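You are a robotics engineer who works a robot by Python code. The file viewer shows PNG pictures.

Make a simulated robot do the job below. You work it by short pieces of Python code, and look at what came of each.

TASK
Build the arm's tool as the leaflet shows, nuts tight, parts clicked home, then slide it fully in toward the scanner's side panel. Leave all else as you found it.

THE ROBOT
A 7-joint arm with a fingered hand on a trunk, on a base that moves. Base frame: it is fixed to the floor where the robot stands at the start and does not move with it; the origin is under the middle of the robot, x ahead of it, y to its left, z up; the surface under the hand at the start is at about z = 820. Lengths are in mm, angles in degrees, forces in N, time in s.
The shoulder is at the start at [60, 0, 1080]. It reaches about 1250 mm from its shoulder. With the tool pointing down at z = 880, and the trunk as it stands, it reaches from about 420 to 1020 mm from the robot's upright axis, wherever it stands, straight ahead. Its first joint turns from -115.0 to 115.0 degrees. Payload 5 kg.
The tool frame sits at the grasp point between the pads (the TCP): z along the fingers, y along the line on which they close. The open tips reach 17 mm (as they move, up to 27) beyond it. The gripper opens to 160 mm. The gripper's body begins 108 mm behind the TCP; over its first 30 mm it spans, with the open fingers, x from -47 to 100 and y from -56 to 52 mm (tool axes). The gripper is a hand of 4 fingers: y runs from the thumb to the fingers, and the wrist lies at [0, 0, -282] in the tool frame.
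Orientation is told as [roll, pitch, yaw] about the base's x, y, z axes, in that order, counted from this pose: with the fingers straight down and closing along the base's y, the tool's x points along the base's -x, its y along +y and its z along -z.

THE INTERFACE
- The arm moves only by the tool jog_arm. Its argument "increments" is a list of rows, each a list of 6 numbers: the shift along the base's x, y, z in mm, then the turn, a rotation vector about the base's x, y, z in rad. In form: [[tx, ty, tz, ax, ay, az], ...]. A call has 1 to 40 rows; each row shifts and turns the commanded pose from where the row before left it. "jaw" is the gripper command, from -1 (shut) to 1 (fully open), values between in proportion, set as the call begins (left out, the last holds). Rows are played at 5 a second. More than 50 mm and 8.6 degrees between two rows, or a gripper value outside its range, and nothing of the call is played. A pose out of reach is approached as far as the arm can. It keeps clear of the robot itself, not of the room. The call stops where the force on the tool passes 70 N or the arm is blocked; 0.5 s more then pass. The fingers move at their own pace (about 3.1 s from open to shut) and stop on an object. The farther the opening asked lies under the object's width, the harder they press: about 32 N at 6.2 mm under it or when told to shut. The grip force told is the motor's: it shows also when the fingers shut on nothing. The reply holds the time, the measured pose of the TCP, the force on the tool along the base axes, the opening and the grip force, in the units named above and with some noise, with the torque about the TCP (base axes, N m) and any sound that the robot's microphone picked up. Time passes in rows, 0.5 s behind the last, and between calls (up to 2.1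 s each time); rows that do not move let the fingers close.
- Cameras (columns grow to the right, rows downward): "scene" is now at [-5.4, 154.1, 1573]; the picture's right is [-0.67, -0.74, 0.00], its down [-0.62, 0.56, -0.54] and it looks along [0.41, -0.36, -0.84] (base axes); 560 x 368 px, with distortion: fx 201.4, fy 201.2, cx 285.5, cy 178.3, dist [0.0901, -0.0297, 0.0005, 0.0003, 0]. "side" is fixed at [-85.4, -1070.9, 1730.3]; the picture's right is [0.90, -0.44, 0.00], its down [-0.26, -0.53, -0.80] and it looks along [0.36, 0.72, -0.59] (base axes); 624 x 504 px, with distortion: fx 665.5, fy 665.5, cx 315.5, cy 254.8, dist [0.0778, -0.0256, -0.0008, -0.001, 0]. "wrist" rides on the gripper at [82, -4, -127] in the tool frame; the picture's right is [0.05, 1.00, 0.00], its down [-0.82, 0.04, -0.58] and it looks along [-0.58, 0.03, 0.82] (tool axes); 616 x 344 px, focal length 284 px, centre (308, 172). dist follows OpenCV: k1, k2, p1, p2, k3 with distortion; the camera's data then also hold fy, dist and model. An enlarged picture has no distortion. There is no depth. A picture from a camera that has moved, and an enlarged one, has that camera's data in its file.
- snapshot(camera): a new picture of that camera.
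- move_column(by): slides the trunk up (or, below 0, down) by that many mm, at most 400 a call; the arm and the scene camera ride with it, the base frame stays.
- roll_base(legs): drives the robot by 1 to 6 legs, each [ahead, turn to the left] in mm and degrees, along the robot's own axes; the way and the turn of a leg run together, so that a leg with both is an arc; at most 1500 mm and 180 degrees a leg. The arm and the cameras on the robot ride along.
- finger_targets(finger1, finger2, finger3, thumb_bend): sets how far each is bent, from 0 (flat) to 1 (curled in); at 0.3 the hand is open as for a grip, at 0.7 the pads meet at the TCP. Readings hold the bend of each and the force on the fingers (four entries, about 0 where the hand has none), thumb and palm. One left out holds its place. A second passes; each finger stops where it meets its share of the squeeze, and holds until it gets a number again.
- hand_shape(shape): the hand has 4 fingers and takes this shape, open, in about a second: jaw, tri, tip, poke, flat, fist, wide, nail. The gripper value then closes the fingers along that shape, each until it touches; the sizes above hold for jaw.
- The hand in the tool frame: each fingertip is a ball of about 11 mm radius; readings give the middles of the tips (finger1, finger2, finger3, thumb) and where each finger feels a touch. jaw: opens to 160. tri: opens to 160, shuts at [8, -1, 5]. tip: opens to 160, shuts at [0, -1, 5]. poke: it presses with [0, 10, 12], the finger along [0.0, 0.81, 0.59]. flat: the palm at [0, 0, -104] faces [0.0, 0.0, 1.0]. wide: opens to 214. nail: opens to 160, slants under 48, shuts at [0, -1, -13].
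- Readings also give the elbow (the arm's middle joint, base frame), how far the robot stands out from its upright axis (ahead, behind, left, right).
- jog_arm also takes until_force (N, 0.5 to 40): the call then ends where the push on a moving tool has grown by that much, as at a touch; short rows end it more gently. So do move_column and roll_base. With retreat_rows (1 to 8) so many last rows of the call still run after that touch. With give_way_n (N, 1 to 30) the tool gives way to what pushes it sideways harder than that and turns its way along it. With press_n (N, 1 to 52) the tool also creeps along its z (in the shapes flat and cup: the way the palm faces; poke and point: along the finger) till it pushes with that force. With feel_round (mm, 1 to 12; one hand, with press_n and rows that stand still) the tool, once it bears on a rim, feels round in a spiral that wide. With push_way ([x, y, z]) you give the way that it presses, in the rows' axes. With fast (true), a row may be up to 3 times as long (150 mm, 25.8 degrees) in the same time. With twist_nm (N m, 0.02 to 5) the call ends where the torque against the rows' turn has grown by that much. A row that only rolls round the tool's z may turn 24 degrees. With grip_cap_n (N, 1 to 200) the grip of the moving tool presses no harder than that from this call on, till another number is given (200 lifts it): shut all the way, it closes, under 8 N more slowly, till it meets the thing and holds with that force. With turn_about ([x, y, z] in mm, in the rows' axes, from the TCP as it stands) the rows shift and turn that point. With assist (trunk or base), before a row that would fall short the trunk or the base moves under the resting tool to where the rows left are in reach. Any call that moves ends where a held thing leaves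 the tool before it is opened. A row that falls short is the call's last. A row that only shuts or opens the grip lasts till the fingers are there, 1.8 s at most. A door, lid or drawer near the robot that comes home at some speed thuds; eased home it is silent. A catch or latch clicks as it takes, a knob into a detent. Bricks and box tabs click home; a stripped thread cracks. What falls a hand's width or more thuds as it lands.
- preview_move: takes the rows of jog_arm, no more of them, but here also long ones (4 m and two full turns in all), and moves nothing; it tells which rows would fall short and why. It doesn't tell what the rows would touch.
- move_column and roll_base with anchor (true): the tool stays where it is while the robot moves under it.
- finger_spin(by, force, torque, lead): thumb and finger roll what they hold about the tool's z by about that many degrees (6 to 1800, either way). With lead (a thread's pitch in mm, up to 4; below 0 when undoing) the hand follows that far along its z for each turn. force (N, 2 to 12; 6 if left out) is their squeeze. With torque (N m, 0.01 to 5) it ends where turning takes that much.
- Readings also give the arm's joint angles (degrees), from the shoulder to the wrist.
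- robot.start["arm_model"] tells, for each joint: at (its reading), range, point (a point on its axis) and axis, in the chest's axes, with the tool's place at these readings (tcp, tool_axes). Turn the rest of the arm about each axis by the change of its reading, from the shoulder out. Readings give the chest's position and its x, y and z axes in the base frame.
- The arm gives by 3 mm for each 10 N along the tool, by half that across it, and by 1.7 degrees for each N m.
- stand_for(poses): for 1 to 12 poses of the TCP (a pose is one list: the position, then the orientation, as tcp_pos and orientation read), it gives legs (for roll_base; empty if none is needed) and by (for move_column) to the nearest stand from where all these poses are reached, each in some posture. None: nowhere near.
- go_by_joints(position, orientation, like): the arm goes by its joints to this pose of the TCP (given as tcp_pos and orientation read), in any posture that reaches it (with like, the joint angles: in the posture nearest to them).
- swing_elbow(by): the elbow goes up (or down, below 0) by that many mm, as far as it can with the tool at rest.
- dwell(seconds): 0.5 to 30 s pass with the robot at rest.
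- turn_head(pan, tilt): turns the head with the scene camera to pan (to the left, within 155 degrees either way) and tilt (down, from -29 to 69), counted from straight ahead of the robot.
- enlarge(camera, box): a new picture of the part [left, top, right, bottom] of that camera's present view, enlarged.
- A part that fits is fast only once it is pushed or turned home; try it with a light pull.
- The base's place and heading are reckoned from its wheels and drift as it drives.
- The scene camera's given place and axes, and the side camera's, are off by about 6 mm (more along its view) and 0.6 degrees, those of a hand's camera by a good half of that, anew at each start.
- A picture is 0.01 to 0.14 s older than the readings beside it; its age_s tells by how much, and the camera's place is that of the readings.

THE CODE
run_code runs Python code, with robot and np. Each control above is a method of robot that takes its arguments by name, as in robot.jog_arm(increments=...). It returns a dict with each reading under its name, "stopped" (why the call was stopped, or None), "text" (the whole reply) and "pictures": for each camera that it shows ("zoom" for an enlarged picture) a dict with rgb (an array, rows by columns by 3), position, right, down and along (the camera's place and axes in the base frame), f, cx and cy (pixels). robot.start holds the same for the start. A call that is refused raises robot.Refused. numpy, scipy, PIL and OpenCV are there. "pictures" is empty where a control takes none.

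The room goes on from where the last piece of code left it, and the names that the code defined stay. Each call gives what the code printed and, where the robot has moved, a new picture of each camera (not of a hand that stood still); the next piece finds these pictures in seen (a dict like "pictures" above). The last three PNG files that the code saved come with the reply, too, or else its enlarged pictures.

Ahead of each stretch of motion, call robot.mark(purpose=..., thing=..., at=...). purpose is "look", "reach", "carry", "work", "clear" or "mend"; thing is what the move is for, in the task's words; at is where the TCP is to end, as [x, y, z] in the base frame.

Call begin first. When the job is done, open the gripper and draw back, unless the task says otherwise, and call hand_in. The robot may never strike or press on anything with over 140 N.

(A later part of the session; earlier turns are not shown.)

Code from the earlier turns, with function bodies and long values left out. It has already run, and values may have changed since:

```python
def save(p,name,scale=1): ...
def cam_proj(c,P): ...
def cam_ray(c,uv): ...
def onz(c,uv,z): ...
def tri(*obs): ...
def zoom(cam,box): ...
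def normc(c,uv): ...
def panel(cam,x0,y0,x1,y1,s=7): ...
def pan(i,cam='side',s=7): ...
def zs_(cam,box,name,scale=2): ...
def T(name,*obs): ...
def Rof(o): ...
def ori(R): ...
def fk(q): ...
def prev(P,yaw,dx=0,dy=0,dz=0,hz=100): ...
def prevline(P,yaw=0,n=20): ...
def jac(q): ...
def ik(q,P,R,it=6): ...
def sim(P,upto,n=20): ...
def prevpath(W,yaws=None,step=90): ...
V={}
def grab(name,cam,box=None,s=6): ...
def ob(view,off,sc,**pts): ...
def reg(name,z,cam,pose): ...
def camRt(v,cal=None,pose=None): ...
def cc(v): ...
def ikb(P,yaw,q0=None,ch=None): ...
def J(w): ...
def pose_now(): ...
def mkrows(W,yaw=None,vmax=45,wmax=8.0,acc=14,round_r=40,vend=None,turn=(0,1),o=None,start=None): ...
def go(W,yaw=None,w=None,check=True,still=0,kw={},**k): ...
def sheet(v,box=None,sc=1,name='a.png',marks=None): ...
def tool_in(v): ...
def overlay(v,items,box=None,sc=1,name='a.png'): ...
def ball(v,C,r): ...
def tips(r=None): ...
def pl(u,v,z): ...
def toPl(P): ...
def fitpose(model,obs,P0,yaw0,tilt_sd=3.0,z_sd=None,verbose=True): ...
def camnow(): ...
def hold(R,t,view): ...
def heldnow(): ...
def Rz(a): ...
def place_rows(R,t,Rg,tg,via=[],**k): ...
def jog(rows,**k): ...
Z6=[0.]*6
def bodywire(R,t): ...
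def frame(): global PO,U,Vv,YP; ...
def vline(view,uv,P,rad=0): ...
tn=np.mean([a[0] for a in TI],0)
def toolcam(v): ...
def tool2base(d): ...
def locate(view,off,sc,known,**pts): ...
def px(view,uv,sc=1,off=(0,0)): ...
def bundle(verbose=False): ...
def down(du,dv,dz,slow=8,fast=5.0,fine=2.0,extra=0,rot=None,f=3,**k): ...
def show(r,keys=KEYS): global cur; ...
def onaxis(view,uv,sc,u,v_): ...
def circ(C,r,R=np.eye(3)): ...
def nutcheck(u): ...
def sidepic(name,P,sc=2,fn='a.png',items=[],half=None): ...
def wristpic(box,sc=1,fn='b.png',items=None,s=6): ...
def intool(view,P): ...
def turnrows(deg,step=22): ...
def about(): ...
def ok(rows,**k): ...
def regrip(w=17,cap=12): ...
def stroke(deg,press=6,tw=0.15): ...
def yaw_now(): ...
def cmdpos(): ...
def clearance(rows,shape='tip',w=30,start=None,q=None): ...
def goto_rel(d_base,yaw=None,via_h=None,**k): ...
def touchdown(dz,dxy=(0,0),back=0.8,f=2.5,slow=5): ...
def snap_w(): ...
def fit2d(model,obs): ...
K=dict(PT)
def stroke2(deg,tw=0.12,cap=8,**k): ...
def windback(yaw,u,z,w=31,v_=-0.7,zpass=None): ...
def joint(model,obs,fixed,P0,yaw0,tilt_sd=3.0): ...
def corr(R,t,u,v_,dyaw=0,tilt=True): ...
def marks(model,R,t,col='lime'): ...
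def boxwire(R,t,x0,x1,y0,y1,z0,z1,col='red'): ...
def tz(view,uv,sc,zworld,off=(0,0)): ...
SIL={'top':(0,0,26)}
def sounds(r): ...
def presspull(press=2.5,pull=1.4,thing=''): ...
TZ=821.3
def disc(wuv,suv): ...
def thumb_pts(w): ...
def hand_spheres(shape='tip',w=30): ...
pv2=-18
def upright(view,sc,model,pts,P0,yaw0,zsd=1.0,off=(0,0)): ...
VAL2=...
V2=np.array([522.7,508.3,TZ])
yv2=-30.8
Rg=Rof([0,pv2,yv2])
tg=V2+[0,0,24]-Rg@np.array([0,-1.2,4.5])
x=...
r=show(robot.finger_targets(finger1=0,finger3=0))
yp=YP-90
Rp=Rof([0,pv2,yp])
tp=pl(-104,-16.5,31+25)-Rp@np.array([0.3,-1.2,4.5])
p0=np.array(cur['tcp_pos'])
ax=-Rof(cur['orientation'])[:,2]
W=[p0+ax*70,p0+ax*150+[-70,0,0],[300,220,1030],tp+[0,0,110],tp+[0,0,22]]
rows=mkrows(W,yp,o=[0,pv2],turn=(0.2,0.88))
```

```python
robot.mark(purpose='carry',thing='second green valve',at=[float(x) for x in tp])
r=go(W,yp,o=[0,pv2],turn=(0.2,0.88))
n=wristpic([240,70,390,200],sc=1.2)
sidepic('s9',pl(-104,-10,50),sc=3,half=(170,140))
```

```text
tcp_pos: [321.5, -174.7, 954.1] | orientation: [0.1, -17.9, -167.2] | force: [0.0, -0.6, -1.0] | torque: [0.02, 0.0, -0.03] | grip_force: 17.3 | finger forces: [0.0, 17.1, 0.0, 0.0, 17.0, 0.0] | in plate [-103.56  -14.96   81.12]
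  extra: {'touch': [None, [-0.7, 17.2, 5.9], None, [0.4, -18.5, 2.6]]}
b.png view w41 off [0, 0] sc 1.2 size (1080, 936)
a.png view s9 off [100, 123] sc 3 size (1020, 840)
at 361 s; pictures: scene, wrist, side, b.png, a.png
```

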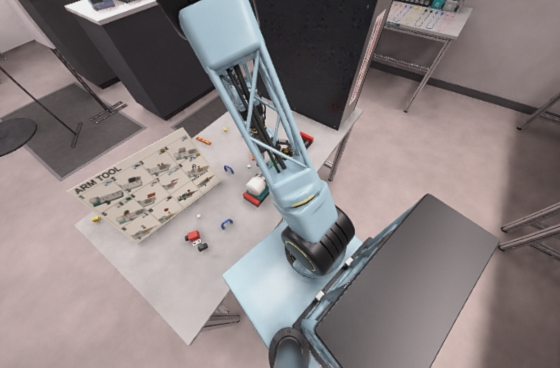

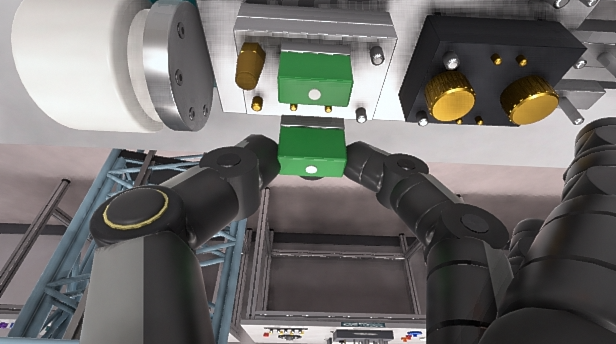

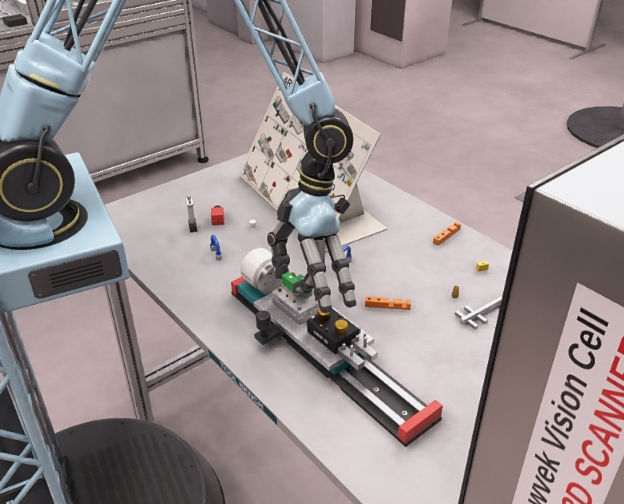

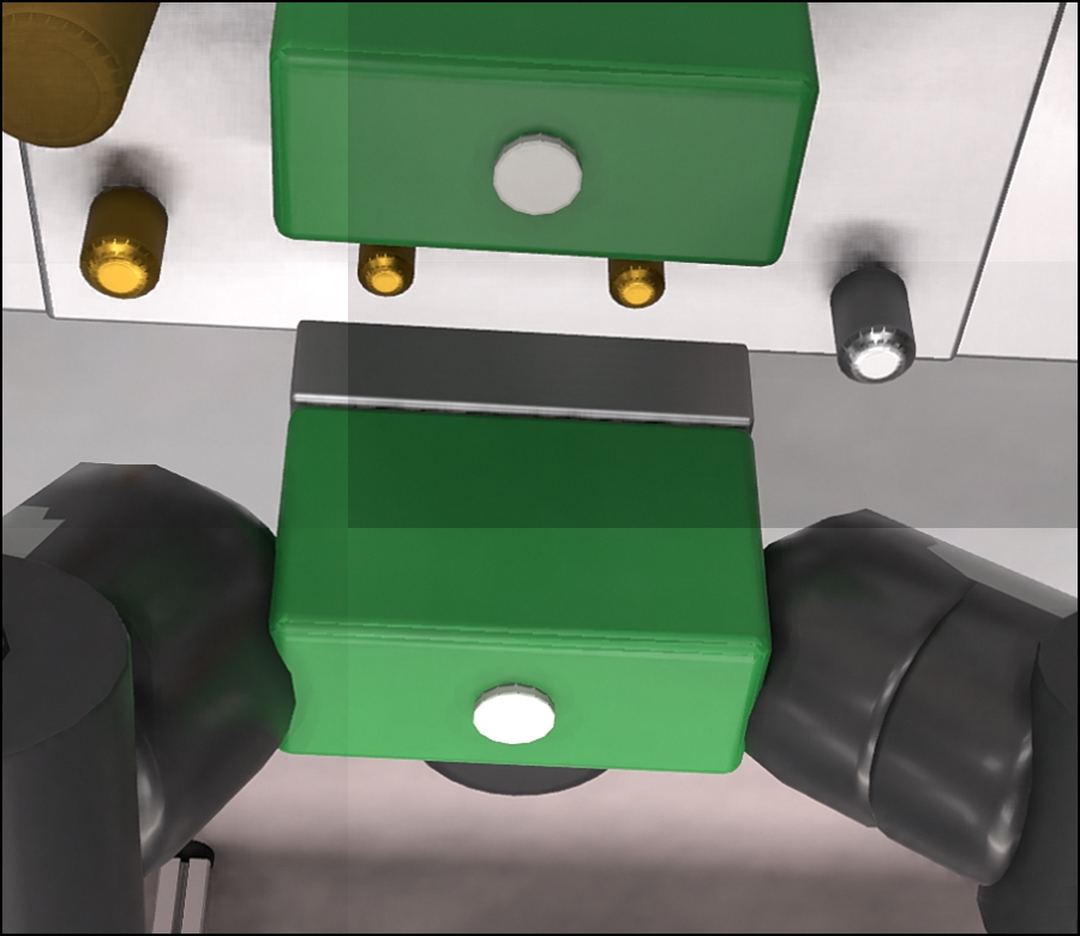

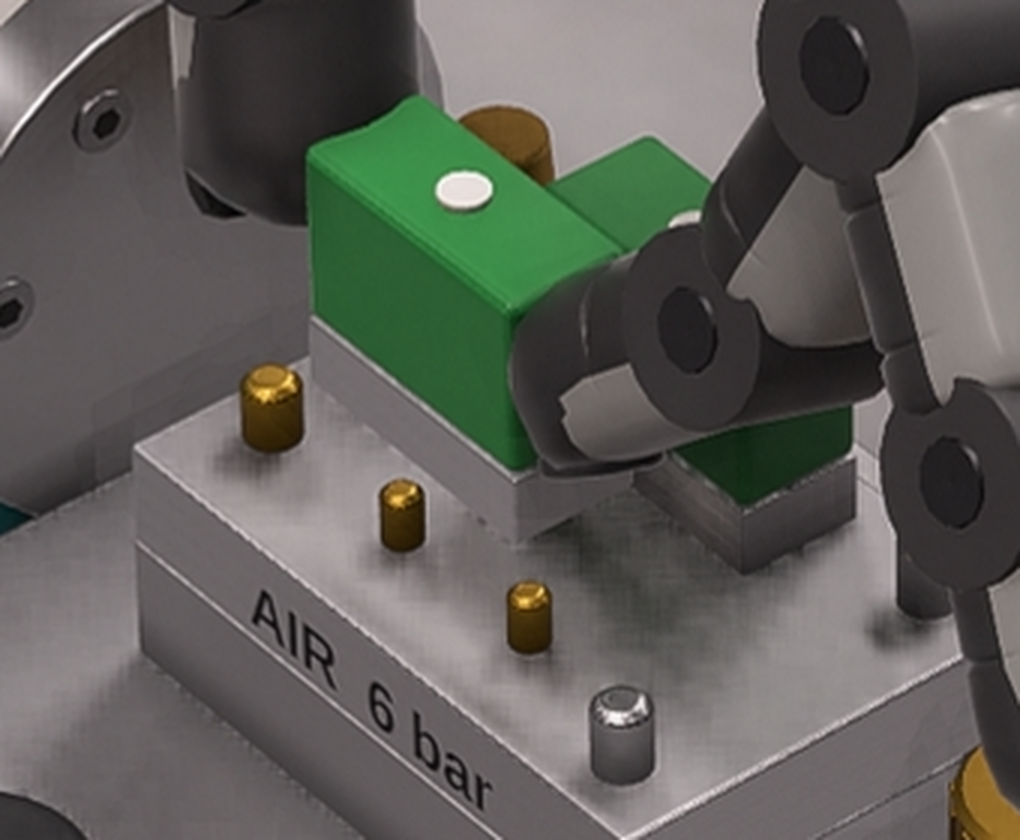

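```python
VAL={'led':(0,0,31.8),'bRN':(-18,-8,0),'bRF':(-18,8,0),'bFN':(18,-8,0),'bFF':(18,8,0),'tRN':(-17.7,-7.7,30),'tRF':(-17.7,7.7,30),'tFN':(17.7,-7.7,30),'tFF':(17.7,7.7,30)}
K['led1']=pl(-104,15.5,62.4)
obs=[('w41',(0,0),1.2,dict(led=(514,717),bRF=(298,320),bFF=(748,345),tRF=(272,630),tFF=(771,650),tRN=(280,751),tFN=(738,773))),
     ('s9',(100,123),3,dict(led=(464,189),bFN=(515,545),bRN=(311,386),tRN=(307,151),tFN=(511,312),tRF=(416,94)))]
fixed=[('w41',(0,0),1.2,dict(m_msN=(118,274),m_mvN1=(385,279),m_mvN2=(637,292),m_mnN=(877,362),led1=(538,175)))]
R,t=joint(VAL,obs,fixed,pl(-104,-16,53),YP)
print(corr(R,t,-104,-16.5))
```

```text
in plate [-103.26  -15.6    52.95] dyaw -0.15 tilt [-0.09 -0.91] sd [0.16 0.14 0.12 0.26 0.35 0.28] cam [-0.85 -0.3   0.27]
 res {'w41:tRF': [-0.4, -5.0], 's9:bFN': [1.2, -1.9], 's9:bRN': [-0.4, -4.2], 's9:tRN': [-1.6, 0.8]}
(np.float64(-0.7380469557856628), np.float64(-0.9011615760924965), array([0.  , 0.02, 0.  ]), [-0.5543487609286899, -0.43283414632634276, -28.16869787276198])
at 361 s; pictures: none, as the robot has not moved
```

```python
du,dv,rv,ab=corr(R,t,-104,-16.5)
robot.mark(purpose='carry',thing='second green valve',at=[float(x) for x in np.array(cur['tcp_pos'])+du*U+dv*Vv-[0,0,22.3]])
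r=down(du,dv,22.3,slow=9,extra=4.5,fine=1.5,f=15,rot=rv,turn_about=ab); print(sounds(r))
sidepic('s9',pl(-104,-10,50),sc=3,half=(170,140),items=boxwire(Rz(YP),pl(-104,-16.5,30.7),-18,18,-8,8,0,30))
```

```text
tcp_pos: [320.6, -174.1, 931.9] | orientation: [0.0, -18.6, -167.0] | force: [1.1, 1.9, 11.2] | torque: [0.0, 0.02, -0.02] | grip_force: 19.6 | finger forces: [0.0, 19.7, 0.0, 0.0, 20.8, 0.1] | in plate [-104.35  -15.7    58.92]
  extra: {'touch': [None, [0.5, 17.0, 5.3], None, [0.5, -18.4, 3.7]], 'heard': 'snap'}
['heard: snap']
a.png view s9 off [100, 123] sc 3 size (1020, 840)
at 364 s; pictures: scene, wrist, side, a.png
```

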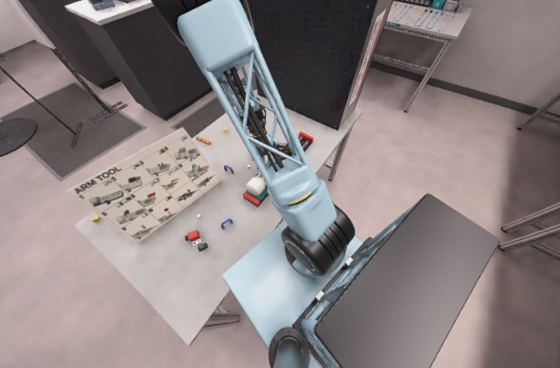

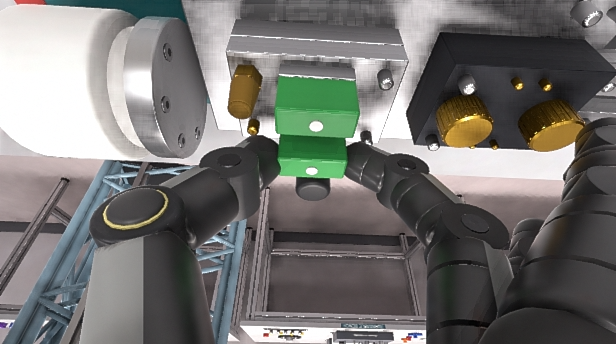

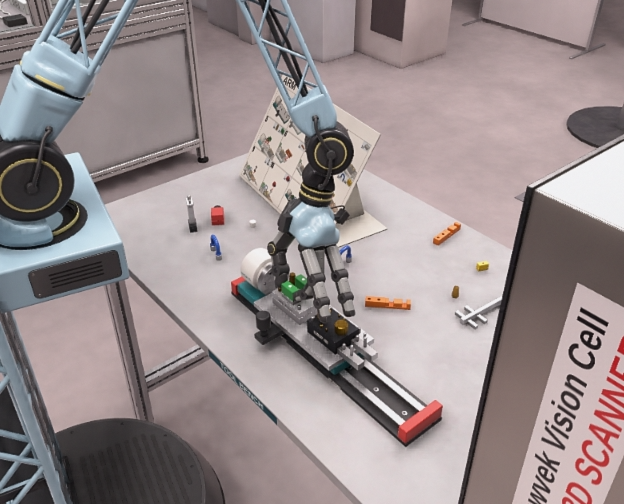

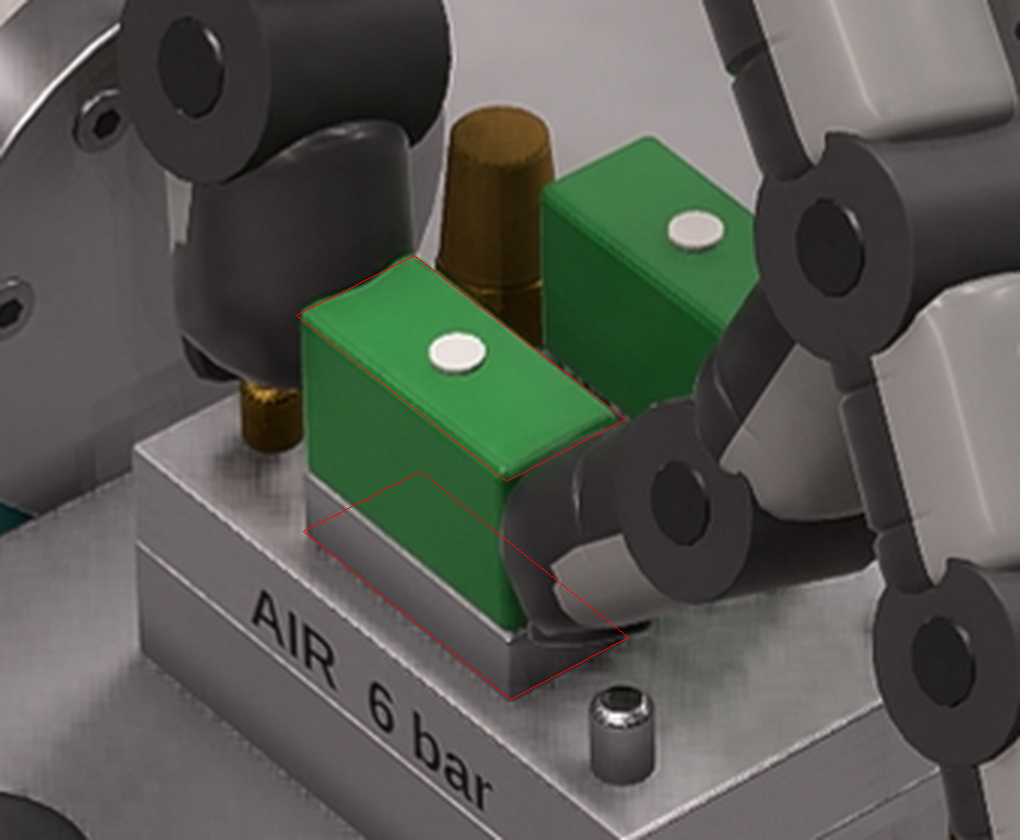

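```python
robot.mark(purpose='work',thing='second green valve',at=[float(x) for x in cur['tcp_pos']])
r=jog([[0,0,2.4,0,0,0],[0,0,1.7,0,0,0],Z6,Z6,Z6]); print(sounds(r))
print(SIL)
def box_d(X,lo,hi): return np.linalg.norm(np.maximum(np.maximum(np.array(lo)-X,X-np.array(hi)),0),axis=-1)
def cyl_d(X,u,v,r_,ztop): return np.hypot(np.maximum(np.hypot(X[:,0]-u,X[:,1]-v)-r_,0),np.maximum(X[:,2]-ztop,0))
def fl_d(X): return np.hypot(np.maximum(np.hypot(X[:,1],X[:,2]-28)-39,0),np.maximum(X[:,0]+175,0))
def finger_pts(w):
    T=np.array([0,w/2+8.3,5.6]); D=T+[0,15.5-w*.06,-22]; P=np.array([0,w*.3+45,-55])
    S=[(T+(D-T)*s,11) for s in (0,.25,.5,.75)]+[(D+(P-D)*s,11.5) for s in (.25,.5,.75,1)]
    S+=[(D+[x,8.5*np.cos(th),8.5*np.sin(th)],3.3) for x in (-8,0,8) for th in np.linspace(0,2*np.pi,10,endpoint=False)]
    return S
Rpl=np.array([U,Vv,[0,0,1]])
def tips(w): 
    S=finger_pts(w)+thumb_pts(w); return np.array([s[0] for s in S],float),np.array([s[1] for s in S],float),len(finger_pts(w))
res=[]
for flip in (0,180):
 for th in range(-10,70,4):
  for p in range(-35,36,5):
    Rg=Rpl@Rof([0,p,YP+th+flip]); out=[]
    for w in (10,16):
        C,rad,nf=tips(w)
        for zb in (30.7,34.5):
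            X=(C-[0,-1.2,4.5])@Rg.T+[-138,-16.5,zb+26-5]
            d=np.min([box_d(X,(-122,-24.5,0),(-86,-8.5,61)),box_d(X,(-122,7.5,0),(-86,23.5,61)),cyl_d(X,-138,15.5,6.5,56.7),fl_d(X)],axis=0)-rad
            out.append(d.min())
    res.append((flip,th,p,*np.round(out,1)))
res=np.array(res)
for col in (3,6): print(res[np.argsort(-res[:,col])[:8]])
print(res[(res[:,2]==0)&(res[:,0]==0)])
```

```text
tcp_pos: [320.9, -175.8, 931.6] | orientation: [0.1, -18.4, -167.0] | force: [-0.1, 0.1, 1.3] | torque: [0.0, -0.01, -0.02] | grip_force: 19.2 | finger forces: [0.0, 19.2, 0.0, 0.0, 19.4, 0.0] | in plate [-102.62  -15.79   58.62]
  extra: {'mean force': [0.42, 0.56, 1.45], 'touch': [None, [-0.2, 17.4, 5.7], None, [0.1, -18.9, 3.0]]}
[]
{'top': (0, 0, 26), 'b0': (np.float64(7.5), np.float64(0.0), 0), 'h0': (np.float64(7.5), np.float64(0.0), 9), 'b60': (np.float64(3.750000000000001), np.float64(6.495190528383289), 0), 'h60': (np.float64(3.750000000000001), np.float64(6.495190528383289), 9), 'b120': (np.float64(-3.7499999999999982), np.float64(6.49519052838329), 0), 'h120': (np.float64(-3.7499999999999982), np.float64(6.49519052838329), 9), 'b180': (np.float64(-7.5), np.float64(9.18485099360515e-16), 0), 'h180': (np.float64(-7.5), np.float64(9.18485099360515e-16), 9), 'b240': (np.float64(-3.7500000000000036), np.float64(-6.495190528383288), 0), 'h240': (np.float64(-3.7500000000000036), np.float64(-6.495190528383288), 9), 'b300': (np.float64(3.750000000000001), np.float64(-6.495190528383289), 0), 'h300': (np.float64(3.750000000000001), np.float64(-6.495190528383289), 9)}
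[[  0.   18.  -35.   -0.1   0.2  -2.   -1.7]
 [  0.   18.  -30.   -0.3  -0.   -2.2  -1.9]
 [  0.   22.  -30.   -0.3  -0.3  -0.9  -0.8]
 [  0.   22.  -35.   -0.3  -0.3  -0.9  -0.9]
 [  0.   22.  -25.   -0.4  -0.4  -1.2  -0.8]
 [  0.   22.  -20.   -0.5  -0.5  -1.5  -1.1]
 [180.   26.   20.   -0.5  -0.5  -2.3  -2.3]
 [180.   26.   15.   -0.5  -0.5  -2.4  -2.4]]
[[  0.   26.  -35.   -1.4  -1.4  -0.9  -0.5]
 [  0.   26.  -30.   -1.4  -1.4  -0.5  -0.5]
 [  0.   26.  -25.   -1.5  -1.5  -0.6  -0.6]
 [  0.   26.  -20.   -1.6  -1.6  -0.7  -0.7]
 [  0.   22.  -30.   -0.3  -0.3  -0.9  -0.8]
 [  0.   22.  -25.   -0.4  -0.4  -1.2  -0.8]
 [  0.   26.  -15.   -1.7  -1.7  -0.8  -0.8]
 [  0.   26.  -10.   -1.8  -1.8  -0.9  -0.8]]
[[  0.  -10.    0.   -4.3  -2.5  -5.7  -4.8]
 [  0.   -6.    0.   -4.7  -2.8  -6.3  -5.3]
 [  0.   -2.    0.   -4.9  -3.   -6.6  -5.6]
 [  0.    2.    0.   -4.9  -3.   -6.6  -5.6]
 [  0.    6.    0.   -4.7  -2.8  -6.3  -5.3]
 [  0.   10.    0.   -4.3  -2.5  -5.7  -4.8]
 [  0.   14.    0.   -3.7  -1.9  -5.   -4.1]
 [  0.   18.    0.   -2.8  -1.2  -4.1  -3.2]
 [  0.   22.    0.   -1.8  -0.8  -2.9  -2.2]
 [  0.   26.    0.   -1.9  -1.9  -1.5  -1. ]
 [  0.   30.    0.   -3.   -3.   -2.2  -2.2]
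 [  0.   34.    0.   -4.2  -4.2  -3.5  -3.5]
 [  0.   38.    0.   -5.3  -5.3  -4.7  -4.7]
 [  0.   42.    0.   -6.5  -6.5  -5.9  -5.9]
 [  0.   46.    0.   -7.6  -7.6  -7.2  -7.2]
 [  0.   50.    0.   -8.7  -8.7  -8.4  -8.4]
 [  0.   54.    0.   -9.8  -9.8  -9.6  -9.6]
 [  0.   58.    0.  -10.7 -10.7 -10.8 -10.8]
 [  0.   62.    0.  -11.4 -11.4 -11.9 -11.9]
 [  0.   66.    0.  -11.9 -11.9 -13.  -13. ]]
at 365 s; pictures: scene, wrist, side
```

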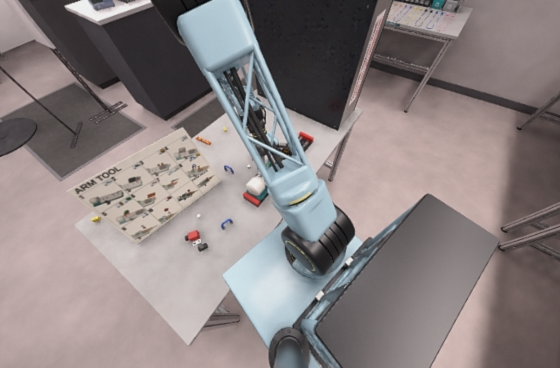

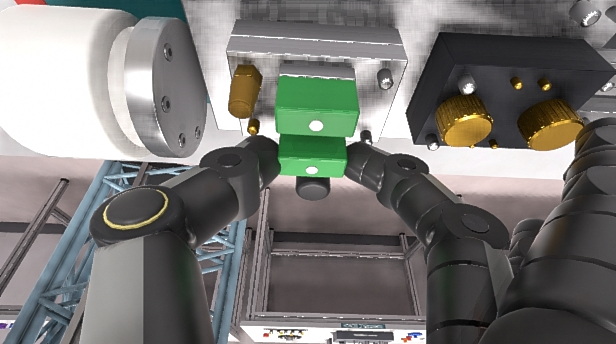

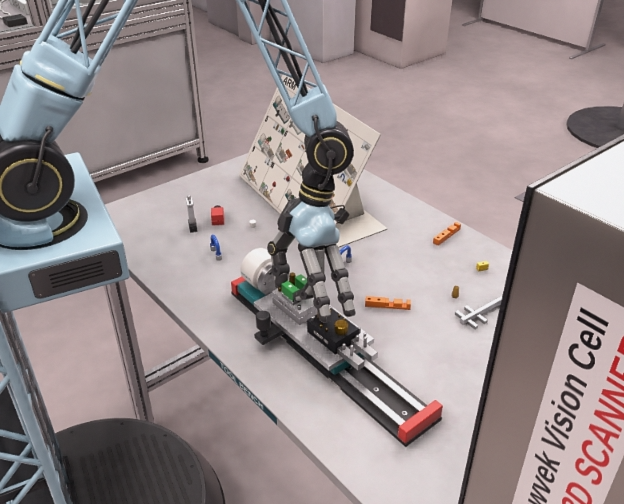

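```python
r=jog([[0,0,1.2,0,0,0],Z6,Z6,Z6])
S2=np.array([*K['sil2'][:2],TZ]); ps=-25; ys=-110; Rg=Rof([0,ps,ys]); tg=S2+[0,0,21]-Rg@np.array([0,-1.2,4.5]); ax=-Rg[:,2]
p0=np.array(cur['tcp_pos']); W=[p0+[0,0,75],tg+ax*110+[-70,0,20],tg+ax*45]
rows=mkrows(W,ys,o=[0,ps],turn=(0.15,0.85)); c=clearance(rows,w=30)
if r['mean force'][2]<-0.8 and c>10:
    robot.mark(purpose='clear',thing='second green valve',at=[float(x) for x in p0])
    jog([Z6],jaw=J(44))
    robot.mark(purpose='reach',thing='second silencer',at=[float(x) for x in tg])
    rows=mkrows(W,ys,o=[0,ps],turn=(0.15,0.85))
    jog(rows[:3]) if 0 else go(W,ys,o=[0,ps],turn=(0.15,0.85))
    n=wristpic([260,60,360,170],sc=1.3)
    sidepic('s9',pl(-104,-10,50),sc=3,half=(170,140))
```

```text
tcp_pos: [321.0, -175.8, 931.8] | orientation: [0.2, -18.4, -167.0] | force: [0.7, -0.1, -3.0] | torque: [-0.02, -0.03, 0.01] | grip_force: 18.2 | finger forces: [0.0, 18.4, 0.0, 0.0, 18.3, 0.0] | in plate [-102.6   -15.7    58.82]
  extra: {'mean force': [0.29, 0.25, -1.98], 'touch': [None, [0.3, 16.8, 6.1], None, [0.5, -19.2, 2.8]]}
clear {('hand', 'leaflet'): (76, 8), ('hand', 'flange'): (26, 0), ('arm', 'leaflet'): (109, 13)} q end [ -2.  58. -16.  77. -13.  52.  22.]
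tcp_pos: [320.6, -174.7, 932.4] | orientation: [0.1, -18.4, -167.0] | force: [-0.8, 0.0, -0.3] | torque: [0.0, 0.03, 0.03] | grip_force: 0.1 | finger forces: [0.0, 0.1, 0.1, 0.1, 0.0, 0.0] | in plate [-103.76  -15.84   59.42]
  extra: {'mean force': [0.2, 0.01, -0.6]}
tcp_pos: [684.7, -213.9, 887.8] | orientation: [-0.2, -25.5, -110.1] | force: [1.0, 0.7, 0.0] | torque: [0.02, 0.03, 0.01] | grip_force: 0.0 | finger forces: [0.1, 0.0, 0.0, 0.0, 0.1, 0.1] | in plate [ 16.54 330.04  14.82]
b.png view w42 off [0, 0] sc 1.3 size (780, 858)
a.png view s9 off [100, 123] sc 3 size (1020, 840)
at 370 s; pictures: scene, wrist, side, b.png, a.png
```

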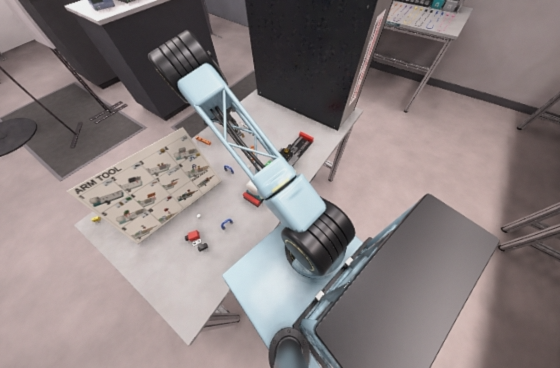

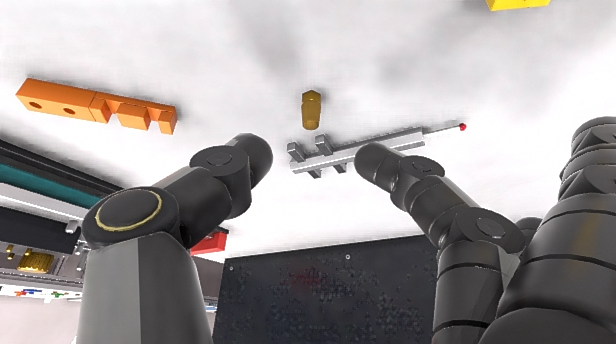

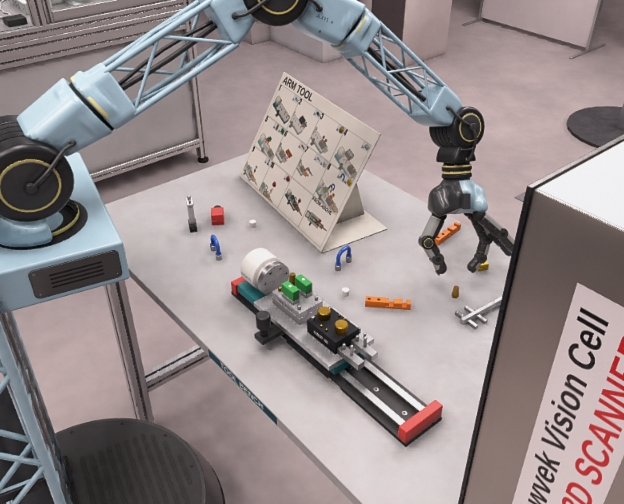

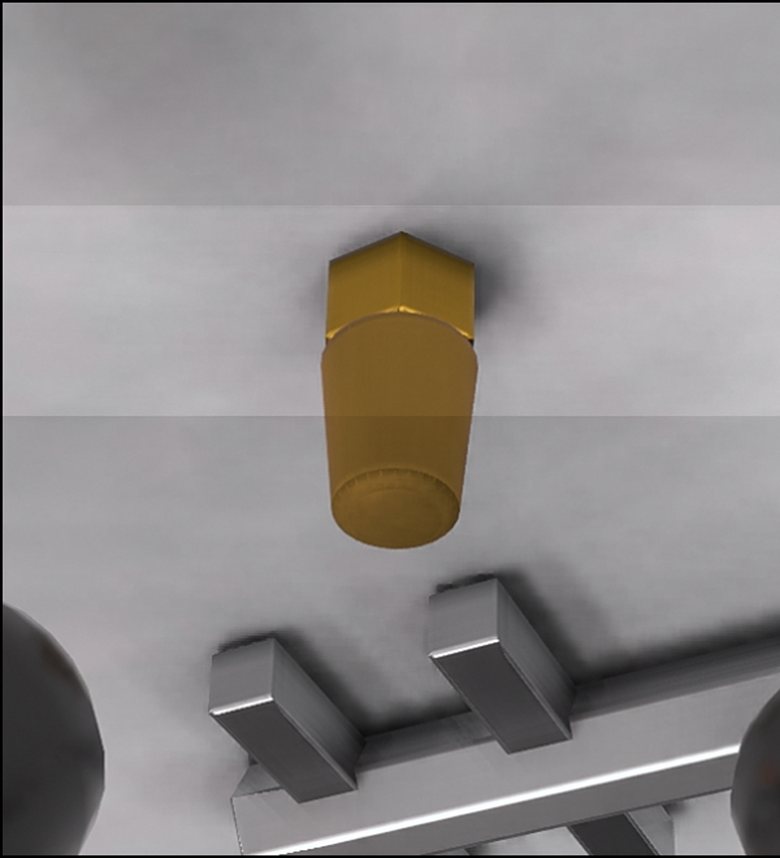

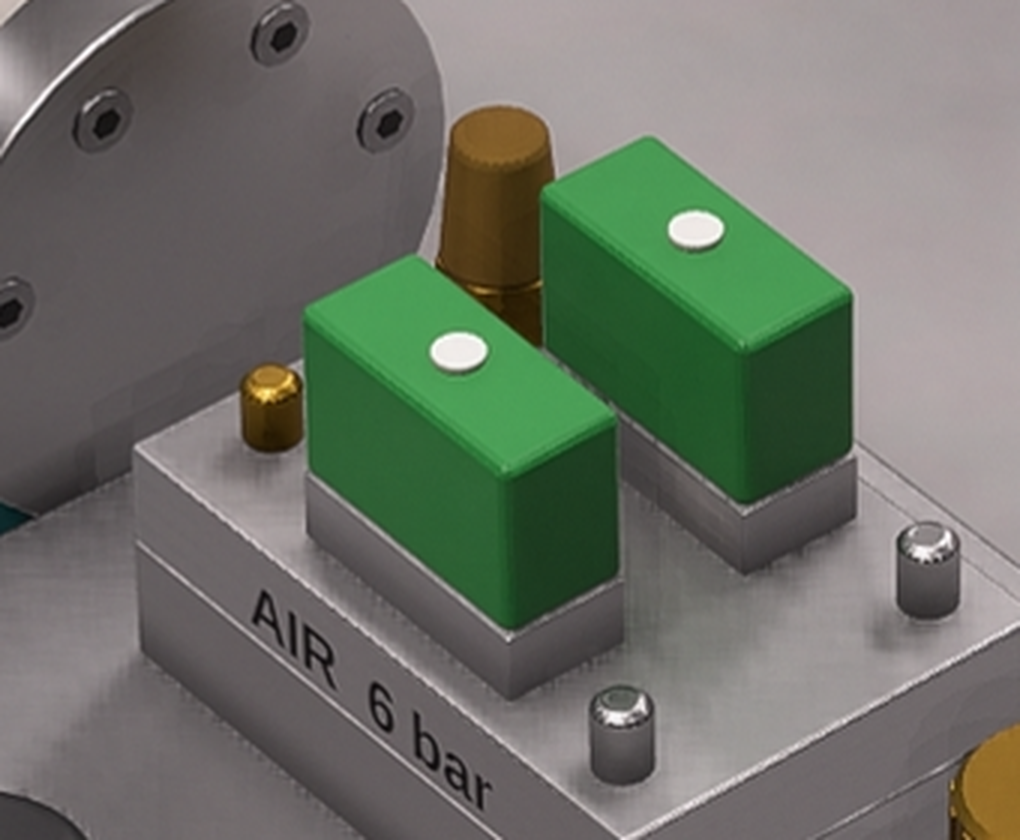

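```python
x=upright('w42',1.3,SIL,dict(top=(396,513),b0=(402,232),h0=(401,309),b60=(329,262),b300=(475,264)),S2,70)
print(V['w42']['position']-Rof(V['w42']['ori'])@tn)
xs=x.copy()
n=wristpic([5,65,195,145],sc=1.1,fn='a.png'); n=wristpic([275,110,475,190],sc=1.05,fn='b.png')
```

```text
pose [ 674.96 -235.11  820.13   73.02] res [0.0, 4.0, 0.0, -1.0, -0.0, -1.0, 1.0, -1.0, -1.0, -1.0]
[ 683.13 -215.28  888.  ]
a.png view w43 off [0, 0] sc 1.1 size (1254, 528)
b.png view w44 off [0, 0] sc 1.05 size (1260, 504)
at 370 s; pictures: a.png, b.png
```

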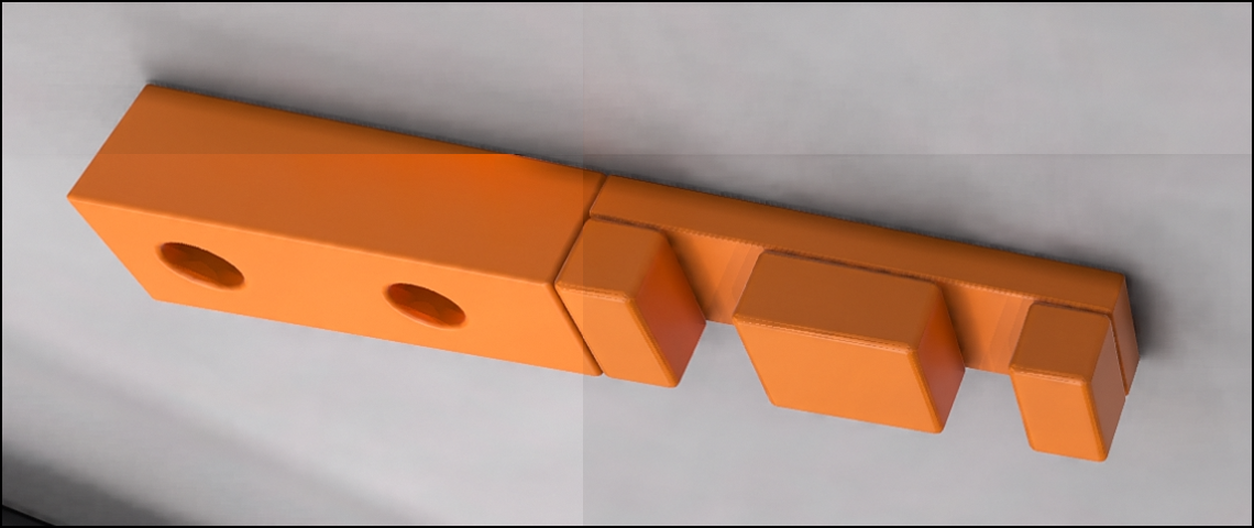

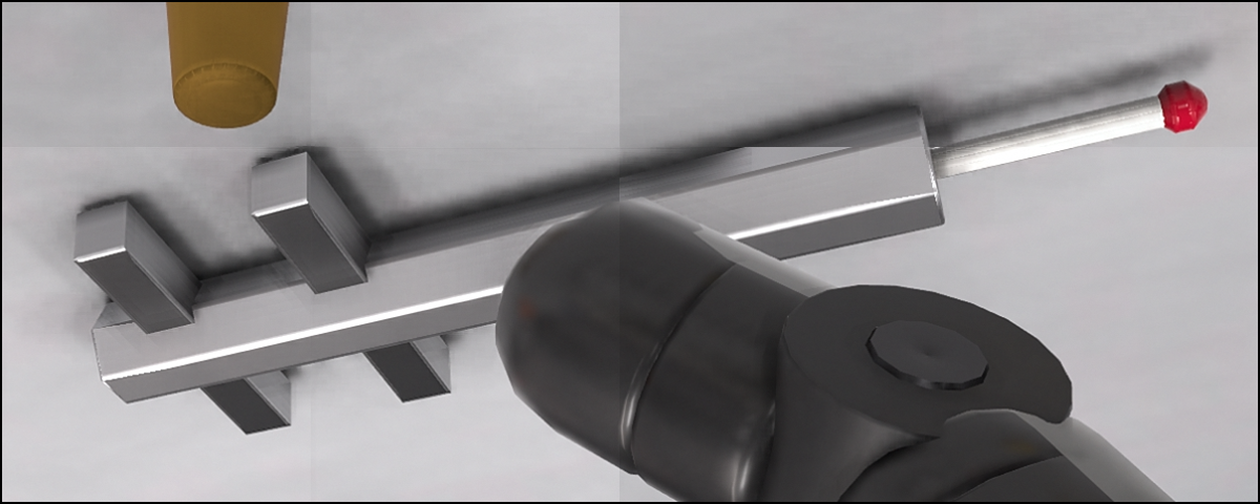

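```python
S2=np.array([675.3,-234.4,820.8]); tg=S2+[0,0,21]-Rg@np.array([0,-1.2,4.5])
tc=(V['w42']['position']-Rof(V['w42']['ori'])@tn); d=tg-tc
robot.mark(purpose='reach',thing='second silencer',at=[float(x) for x in tg])
r=go([np.array(cur['tcp_pos'])+d],ys,o=[0,ps],w=28,vmax=12,kw=dict(until_force=4))
n=wristpic([260,100,370,200],sc=1.3)
```

```text
tcp_pos: [678.7, -234.5, 846.7] | orientation: [0.2, -25.0, -110.1] | force: [0.9, 0.7, 1.2] | torque: [0.01, 0.05, 0.01] | grip_force: 0.1 | finger forces: [0.0, 0.1, 0.0, 0.1, 0.1, 0.1] | in plate [ 35.25 319.55 -26.28]
b.png view w45 off [0, 0] sc 1.3 size (858, 780)
at 372 s; pictures: scene, wrist, side, b.png
```

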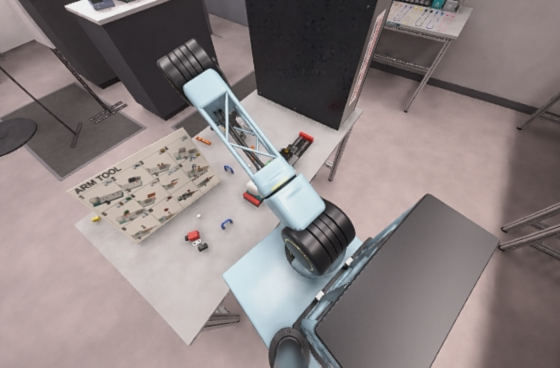

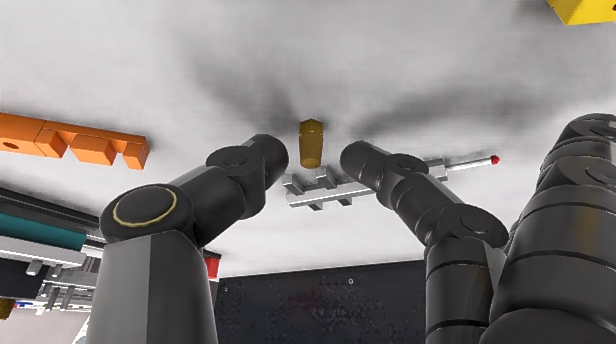

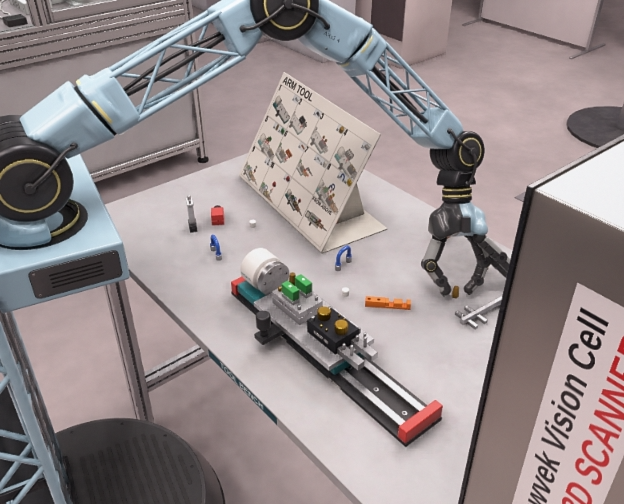

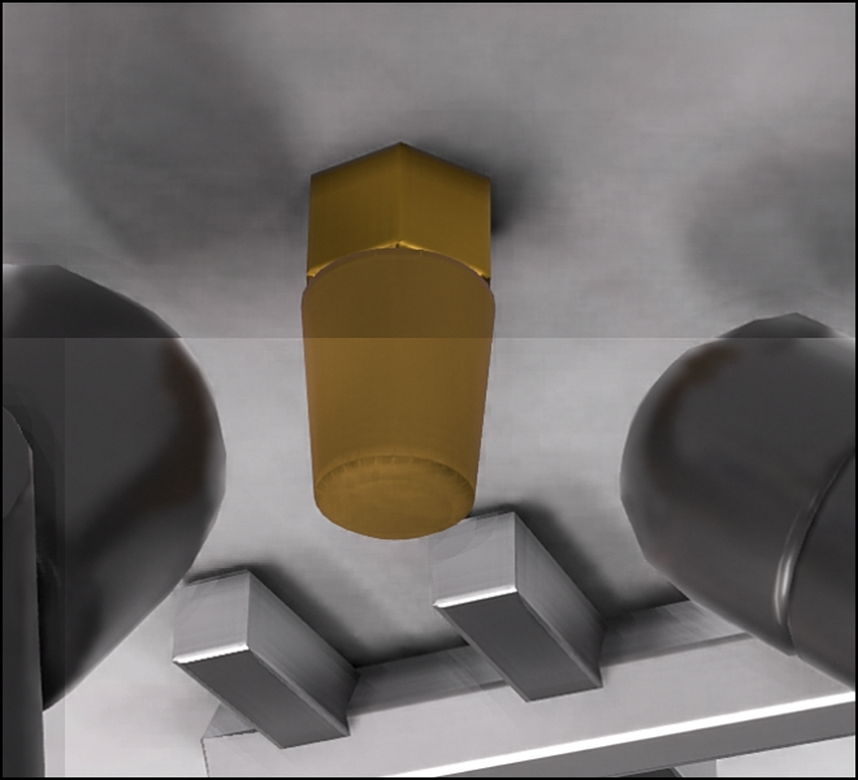

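```python
x=upright('w45',1.3,SIL,dict(top=(394,503),b0=(401,142),h0=(400,244),b60=(311,176),b300=(491,180)),S2,70)
print('in tool',intool('w45',x[:3]+[0,0,21]))
x2=upright('w45',1.3,SIL,dict(top=(394,503),b0=(401,142),h0=(400,244),b60=(311,176),b300=(491,180)),S2,70,zsd=0.01)
print('in tool',intool('w45',x2[:3]+[0,0,21]), V['w45']['position']-Rof(V['w45']['ori'])@tn)
P,e=tri(px('w45',(394,503),1.3),px('w42',(396,513),1.3)); print(P,e,intool('w45',P-[0,0,5]))
Rt=Rof(cur['orientation']); pt=np.array(cur['tcp_pos']); ft=np.array(cur['fingertips']); print(ft)
sidepic('s10',S2+[0,0,20],sc=4,half=(130,100),items=[(np.array([pt+Rt@ft[1]]),'red'),(np.array([pt+Rt@ft[3]]),'red'),(np.array([x[:3]+[0,0,26]]),'cyan'),(np.array([x2[:3]+[0,0,26]]),'lime')])
```

```text
pose [ 676.23 -235.07  819.35   72.42] res [0.0, 4.0, 0.0, 0.0, -0.0, -1.0, 1.0, -1.0, -1.0, -1.0]
in tool [ 0.71 -1.57  5.19]
pose [ 676.97 -232.67  821.3    72.41] res [0.0, 8.0, 1.0, -1.0, -0.0, -1.0, -1.0, -2.0, 0.0, -2.0]
in tool [ 2.16 -1.69  2.37] [ 678.41 -234.31  845.5 ]
[ 674.19 -239.53  842.05] [0.6, 0.6] [-2.33 -1.96 10.25]
[[ 30.4 122.6 -11.6]
 [ -0.4  25.3   6.3]
 [-30.1 125.4 -14.9]
 [ -0.4 -26.6   4.4]]
a.png view s10 off [135, 160] sc 4 size (1040, 800)
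at 372 s; pictures: a.png
```

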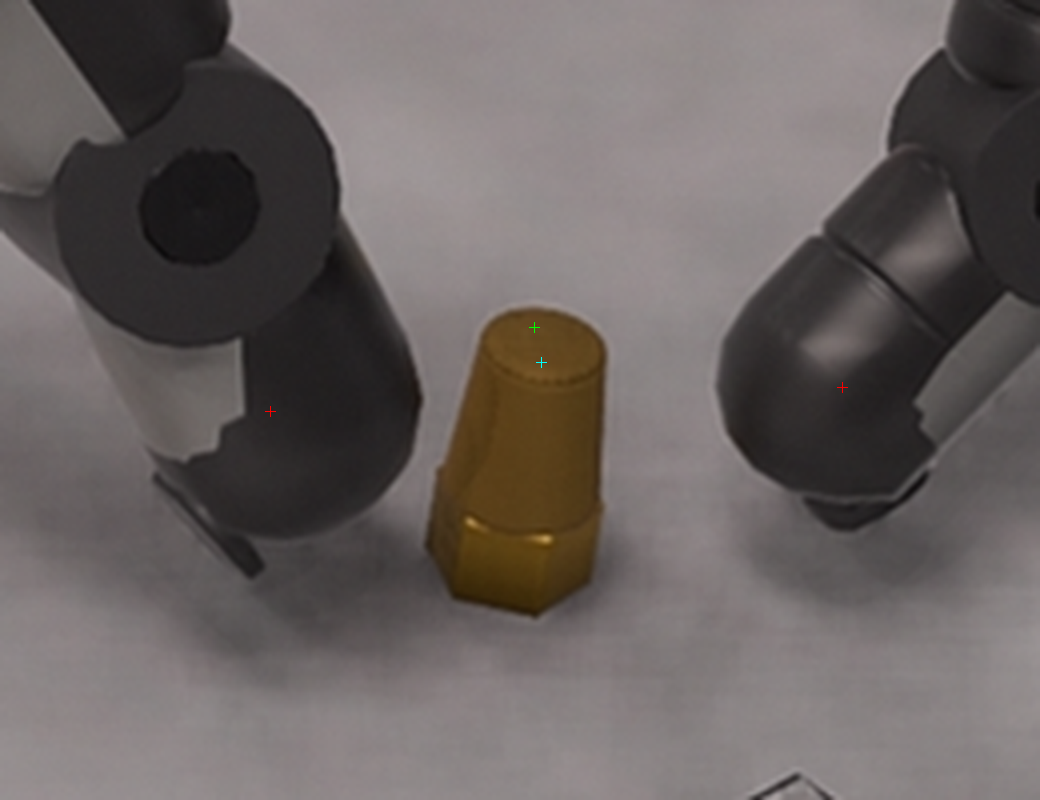

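```python
d=1.3*np.array([.34,.94,0])-0.8*np.array([.94,-.34,0])
robot.mark(purpose='reach',thing='second silencer',at=[float(x) for x in np.array(cur['tcp_pos'])+d])
r=jog([[*d,0,0,0],Z6,Z6,Z6],jaw=-1,grip_cap_n=16); print(r['gripper_width'],r['fingertips'])
r=show(robot.finger_targets(finger1=0,finger3=0)); print(r['fingertips'])
yp=YP+22; Rp=Rof([0,ps,yp]); tp=pl(-138,-16.5,30.7+21)-Rp@np.array([0,-1.2,4.5]); p0=np.array(cur['tcp_pos'])
W=[p0+[0,0,60],p0*.6+tp*.4+[0,0,125],tp+[0,0,85],tp+[0,0,24]]
rows=mkrows(W,yp,o=[0,ps],turn=(0.15,0.85)); c=clearance(rows,w=12)
if r['finger forces'][1]>8 and c>5:
    robot.mark(purpose='carry',thing='second silencer',at=[float(x) for x in tp])
    r=go(W,yp,o=[0,ps],turn=(0.15,0.85))
    n=wristpic([250,50,400,190],sc=1.2)
    sidepic('s9',pl(-138,-10,55),sc=3,half=(170,140))
```

```text
tcp_pos: [676.5, -231.6, 846.0] | orientation: [0.2, -25.0, -110.1] | force: [-0.2, 0.4, -0.7] | torque: [-0.04, 0.01, 0.03] | grip_force: 16.4 | finger forces: [0.0, 6.6, 0.0, 0.0, 6.5, 0.0] | in plate [ 31.93 318.06 -26.98]
  extra: {'mean force': [0.45, 0.0, 0.07], 'touch': [None, [1.4, 5.1, 5.9], None, [0.9, -5.9, 4.9]]}
7.8 [[30.0, 119.5, -9.7], [0.3, 14.3, 5.9], [-29.0, 123.4, -12.9], [-0.3, -15.8, 3.3]]
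tcp_pos: [676.5, -231.6, 846.0] | orientation: [0.2, -25.0, -110.1] | force: [-1.0, -0.6, -0.4] | torque: [0.0, 0.01, -0.02] | grip_force: 14.6 | finger forces: [0.0, 14.1, 0.0, 0.0, 14.2, 0.1] | in plate [ 31.93 318.06 -26.98]
  extra: {'mean force': [0.23, 0.29, -0.09], 'touch': [None, [1.6, 5.7, 5.7], None, [0.0, -6.2, 5.2]]}
[[29.9, 124.1, -14.7], [0.2, 13.2, 6.1], [-29.8, 126.2, -15.5], [-0.1, -15.7, 3.5]]
clear {('hand', 'leaflet'): (79, 4), ('hand', 'flange'): (20, 14), ('arm', 'leaflet'): (103, 0)} q end [-54.  43. -69. 152. -68. -22.  32.]
NOT MOVED: would fall short: row 12, 13 (row 12: joint 4 at its end (1 is at the shoulder); short by 16.0 mm and 1.0 degrees; the last pose is in reach with the trunk moved by -150.0 mm; with assist the robot looks for a place from which the rows are in reach)
b.png view w46 off [0, 0] sc 1.2 size (1080, 1008)
a.png view s9 off [100, 126] sc 3 size (1020, 840)
at 375 s; pictures: scene, wrist, side, b.png, a.png
```

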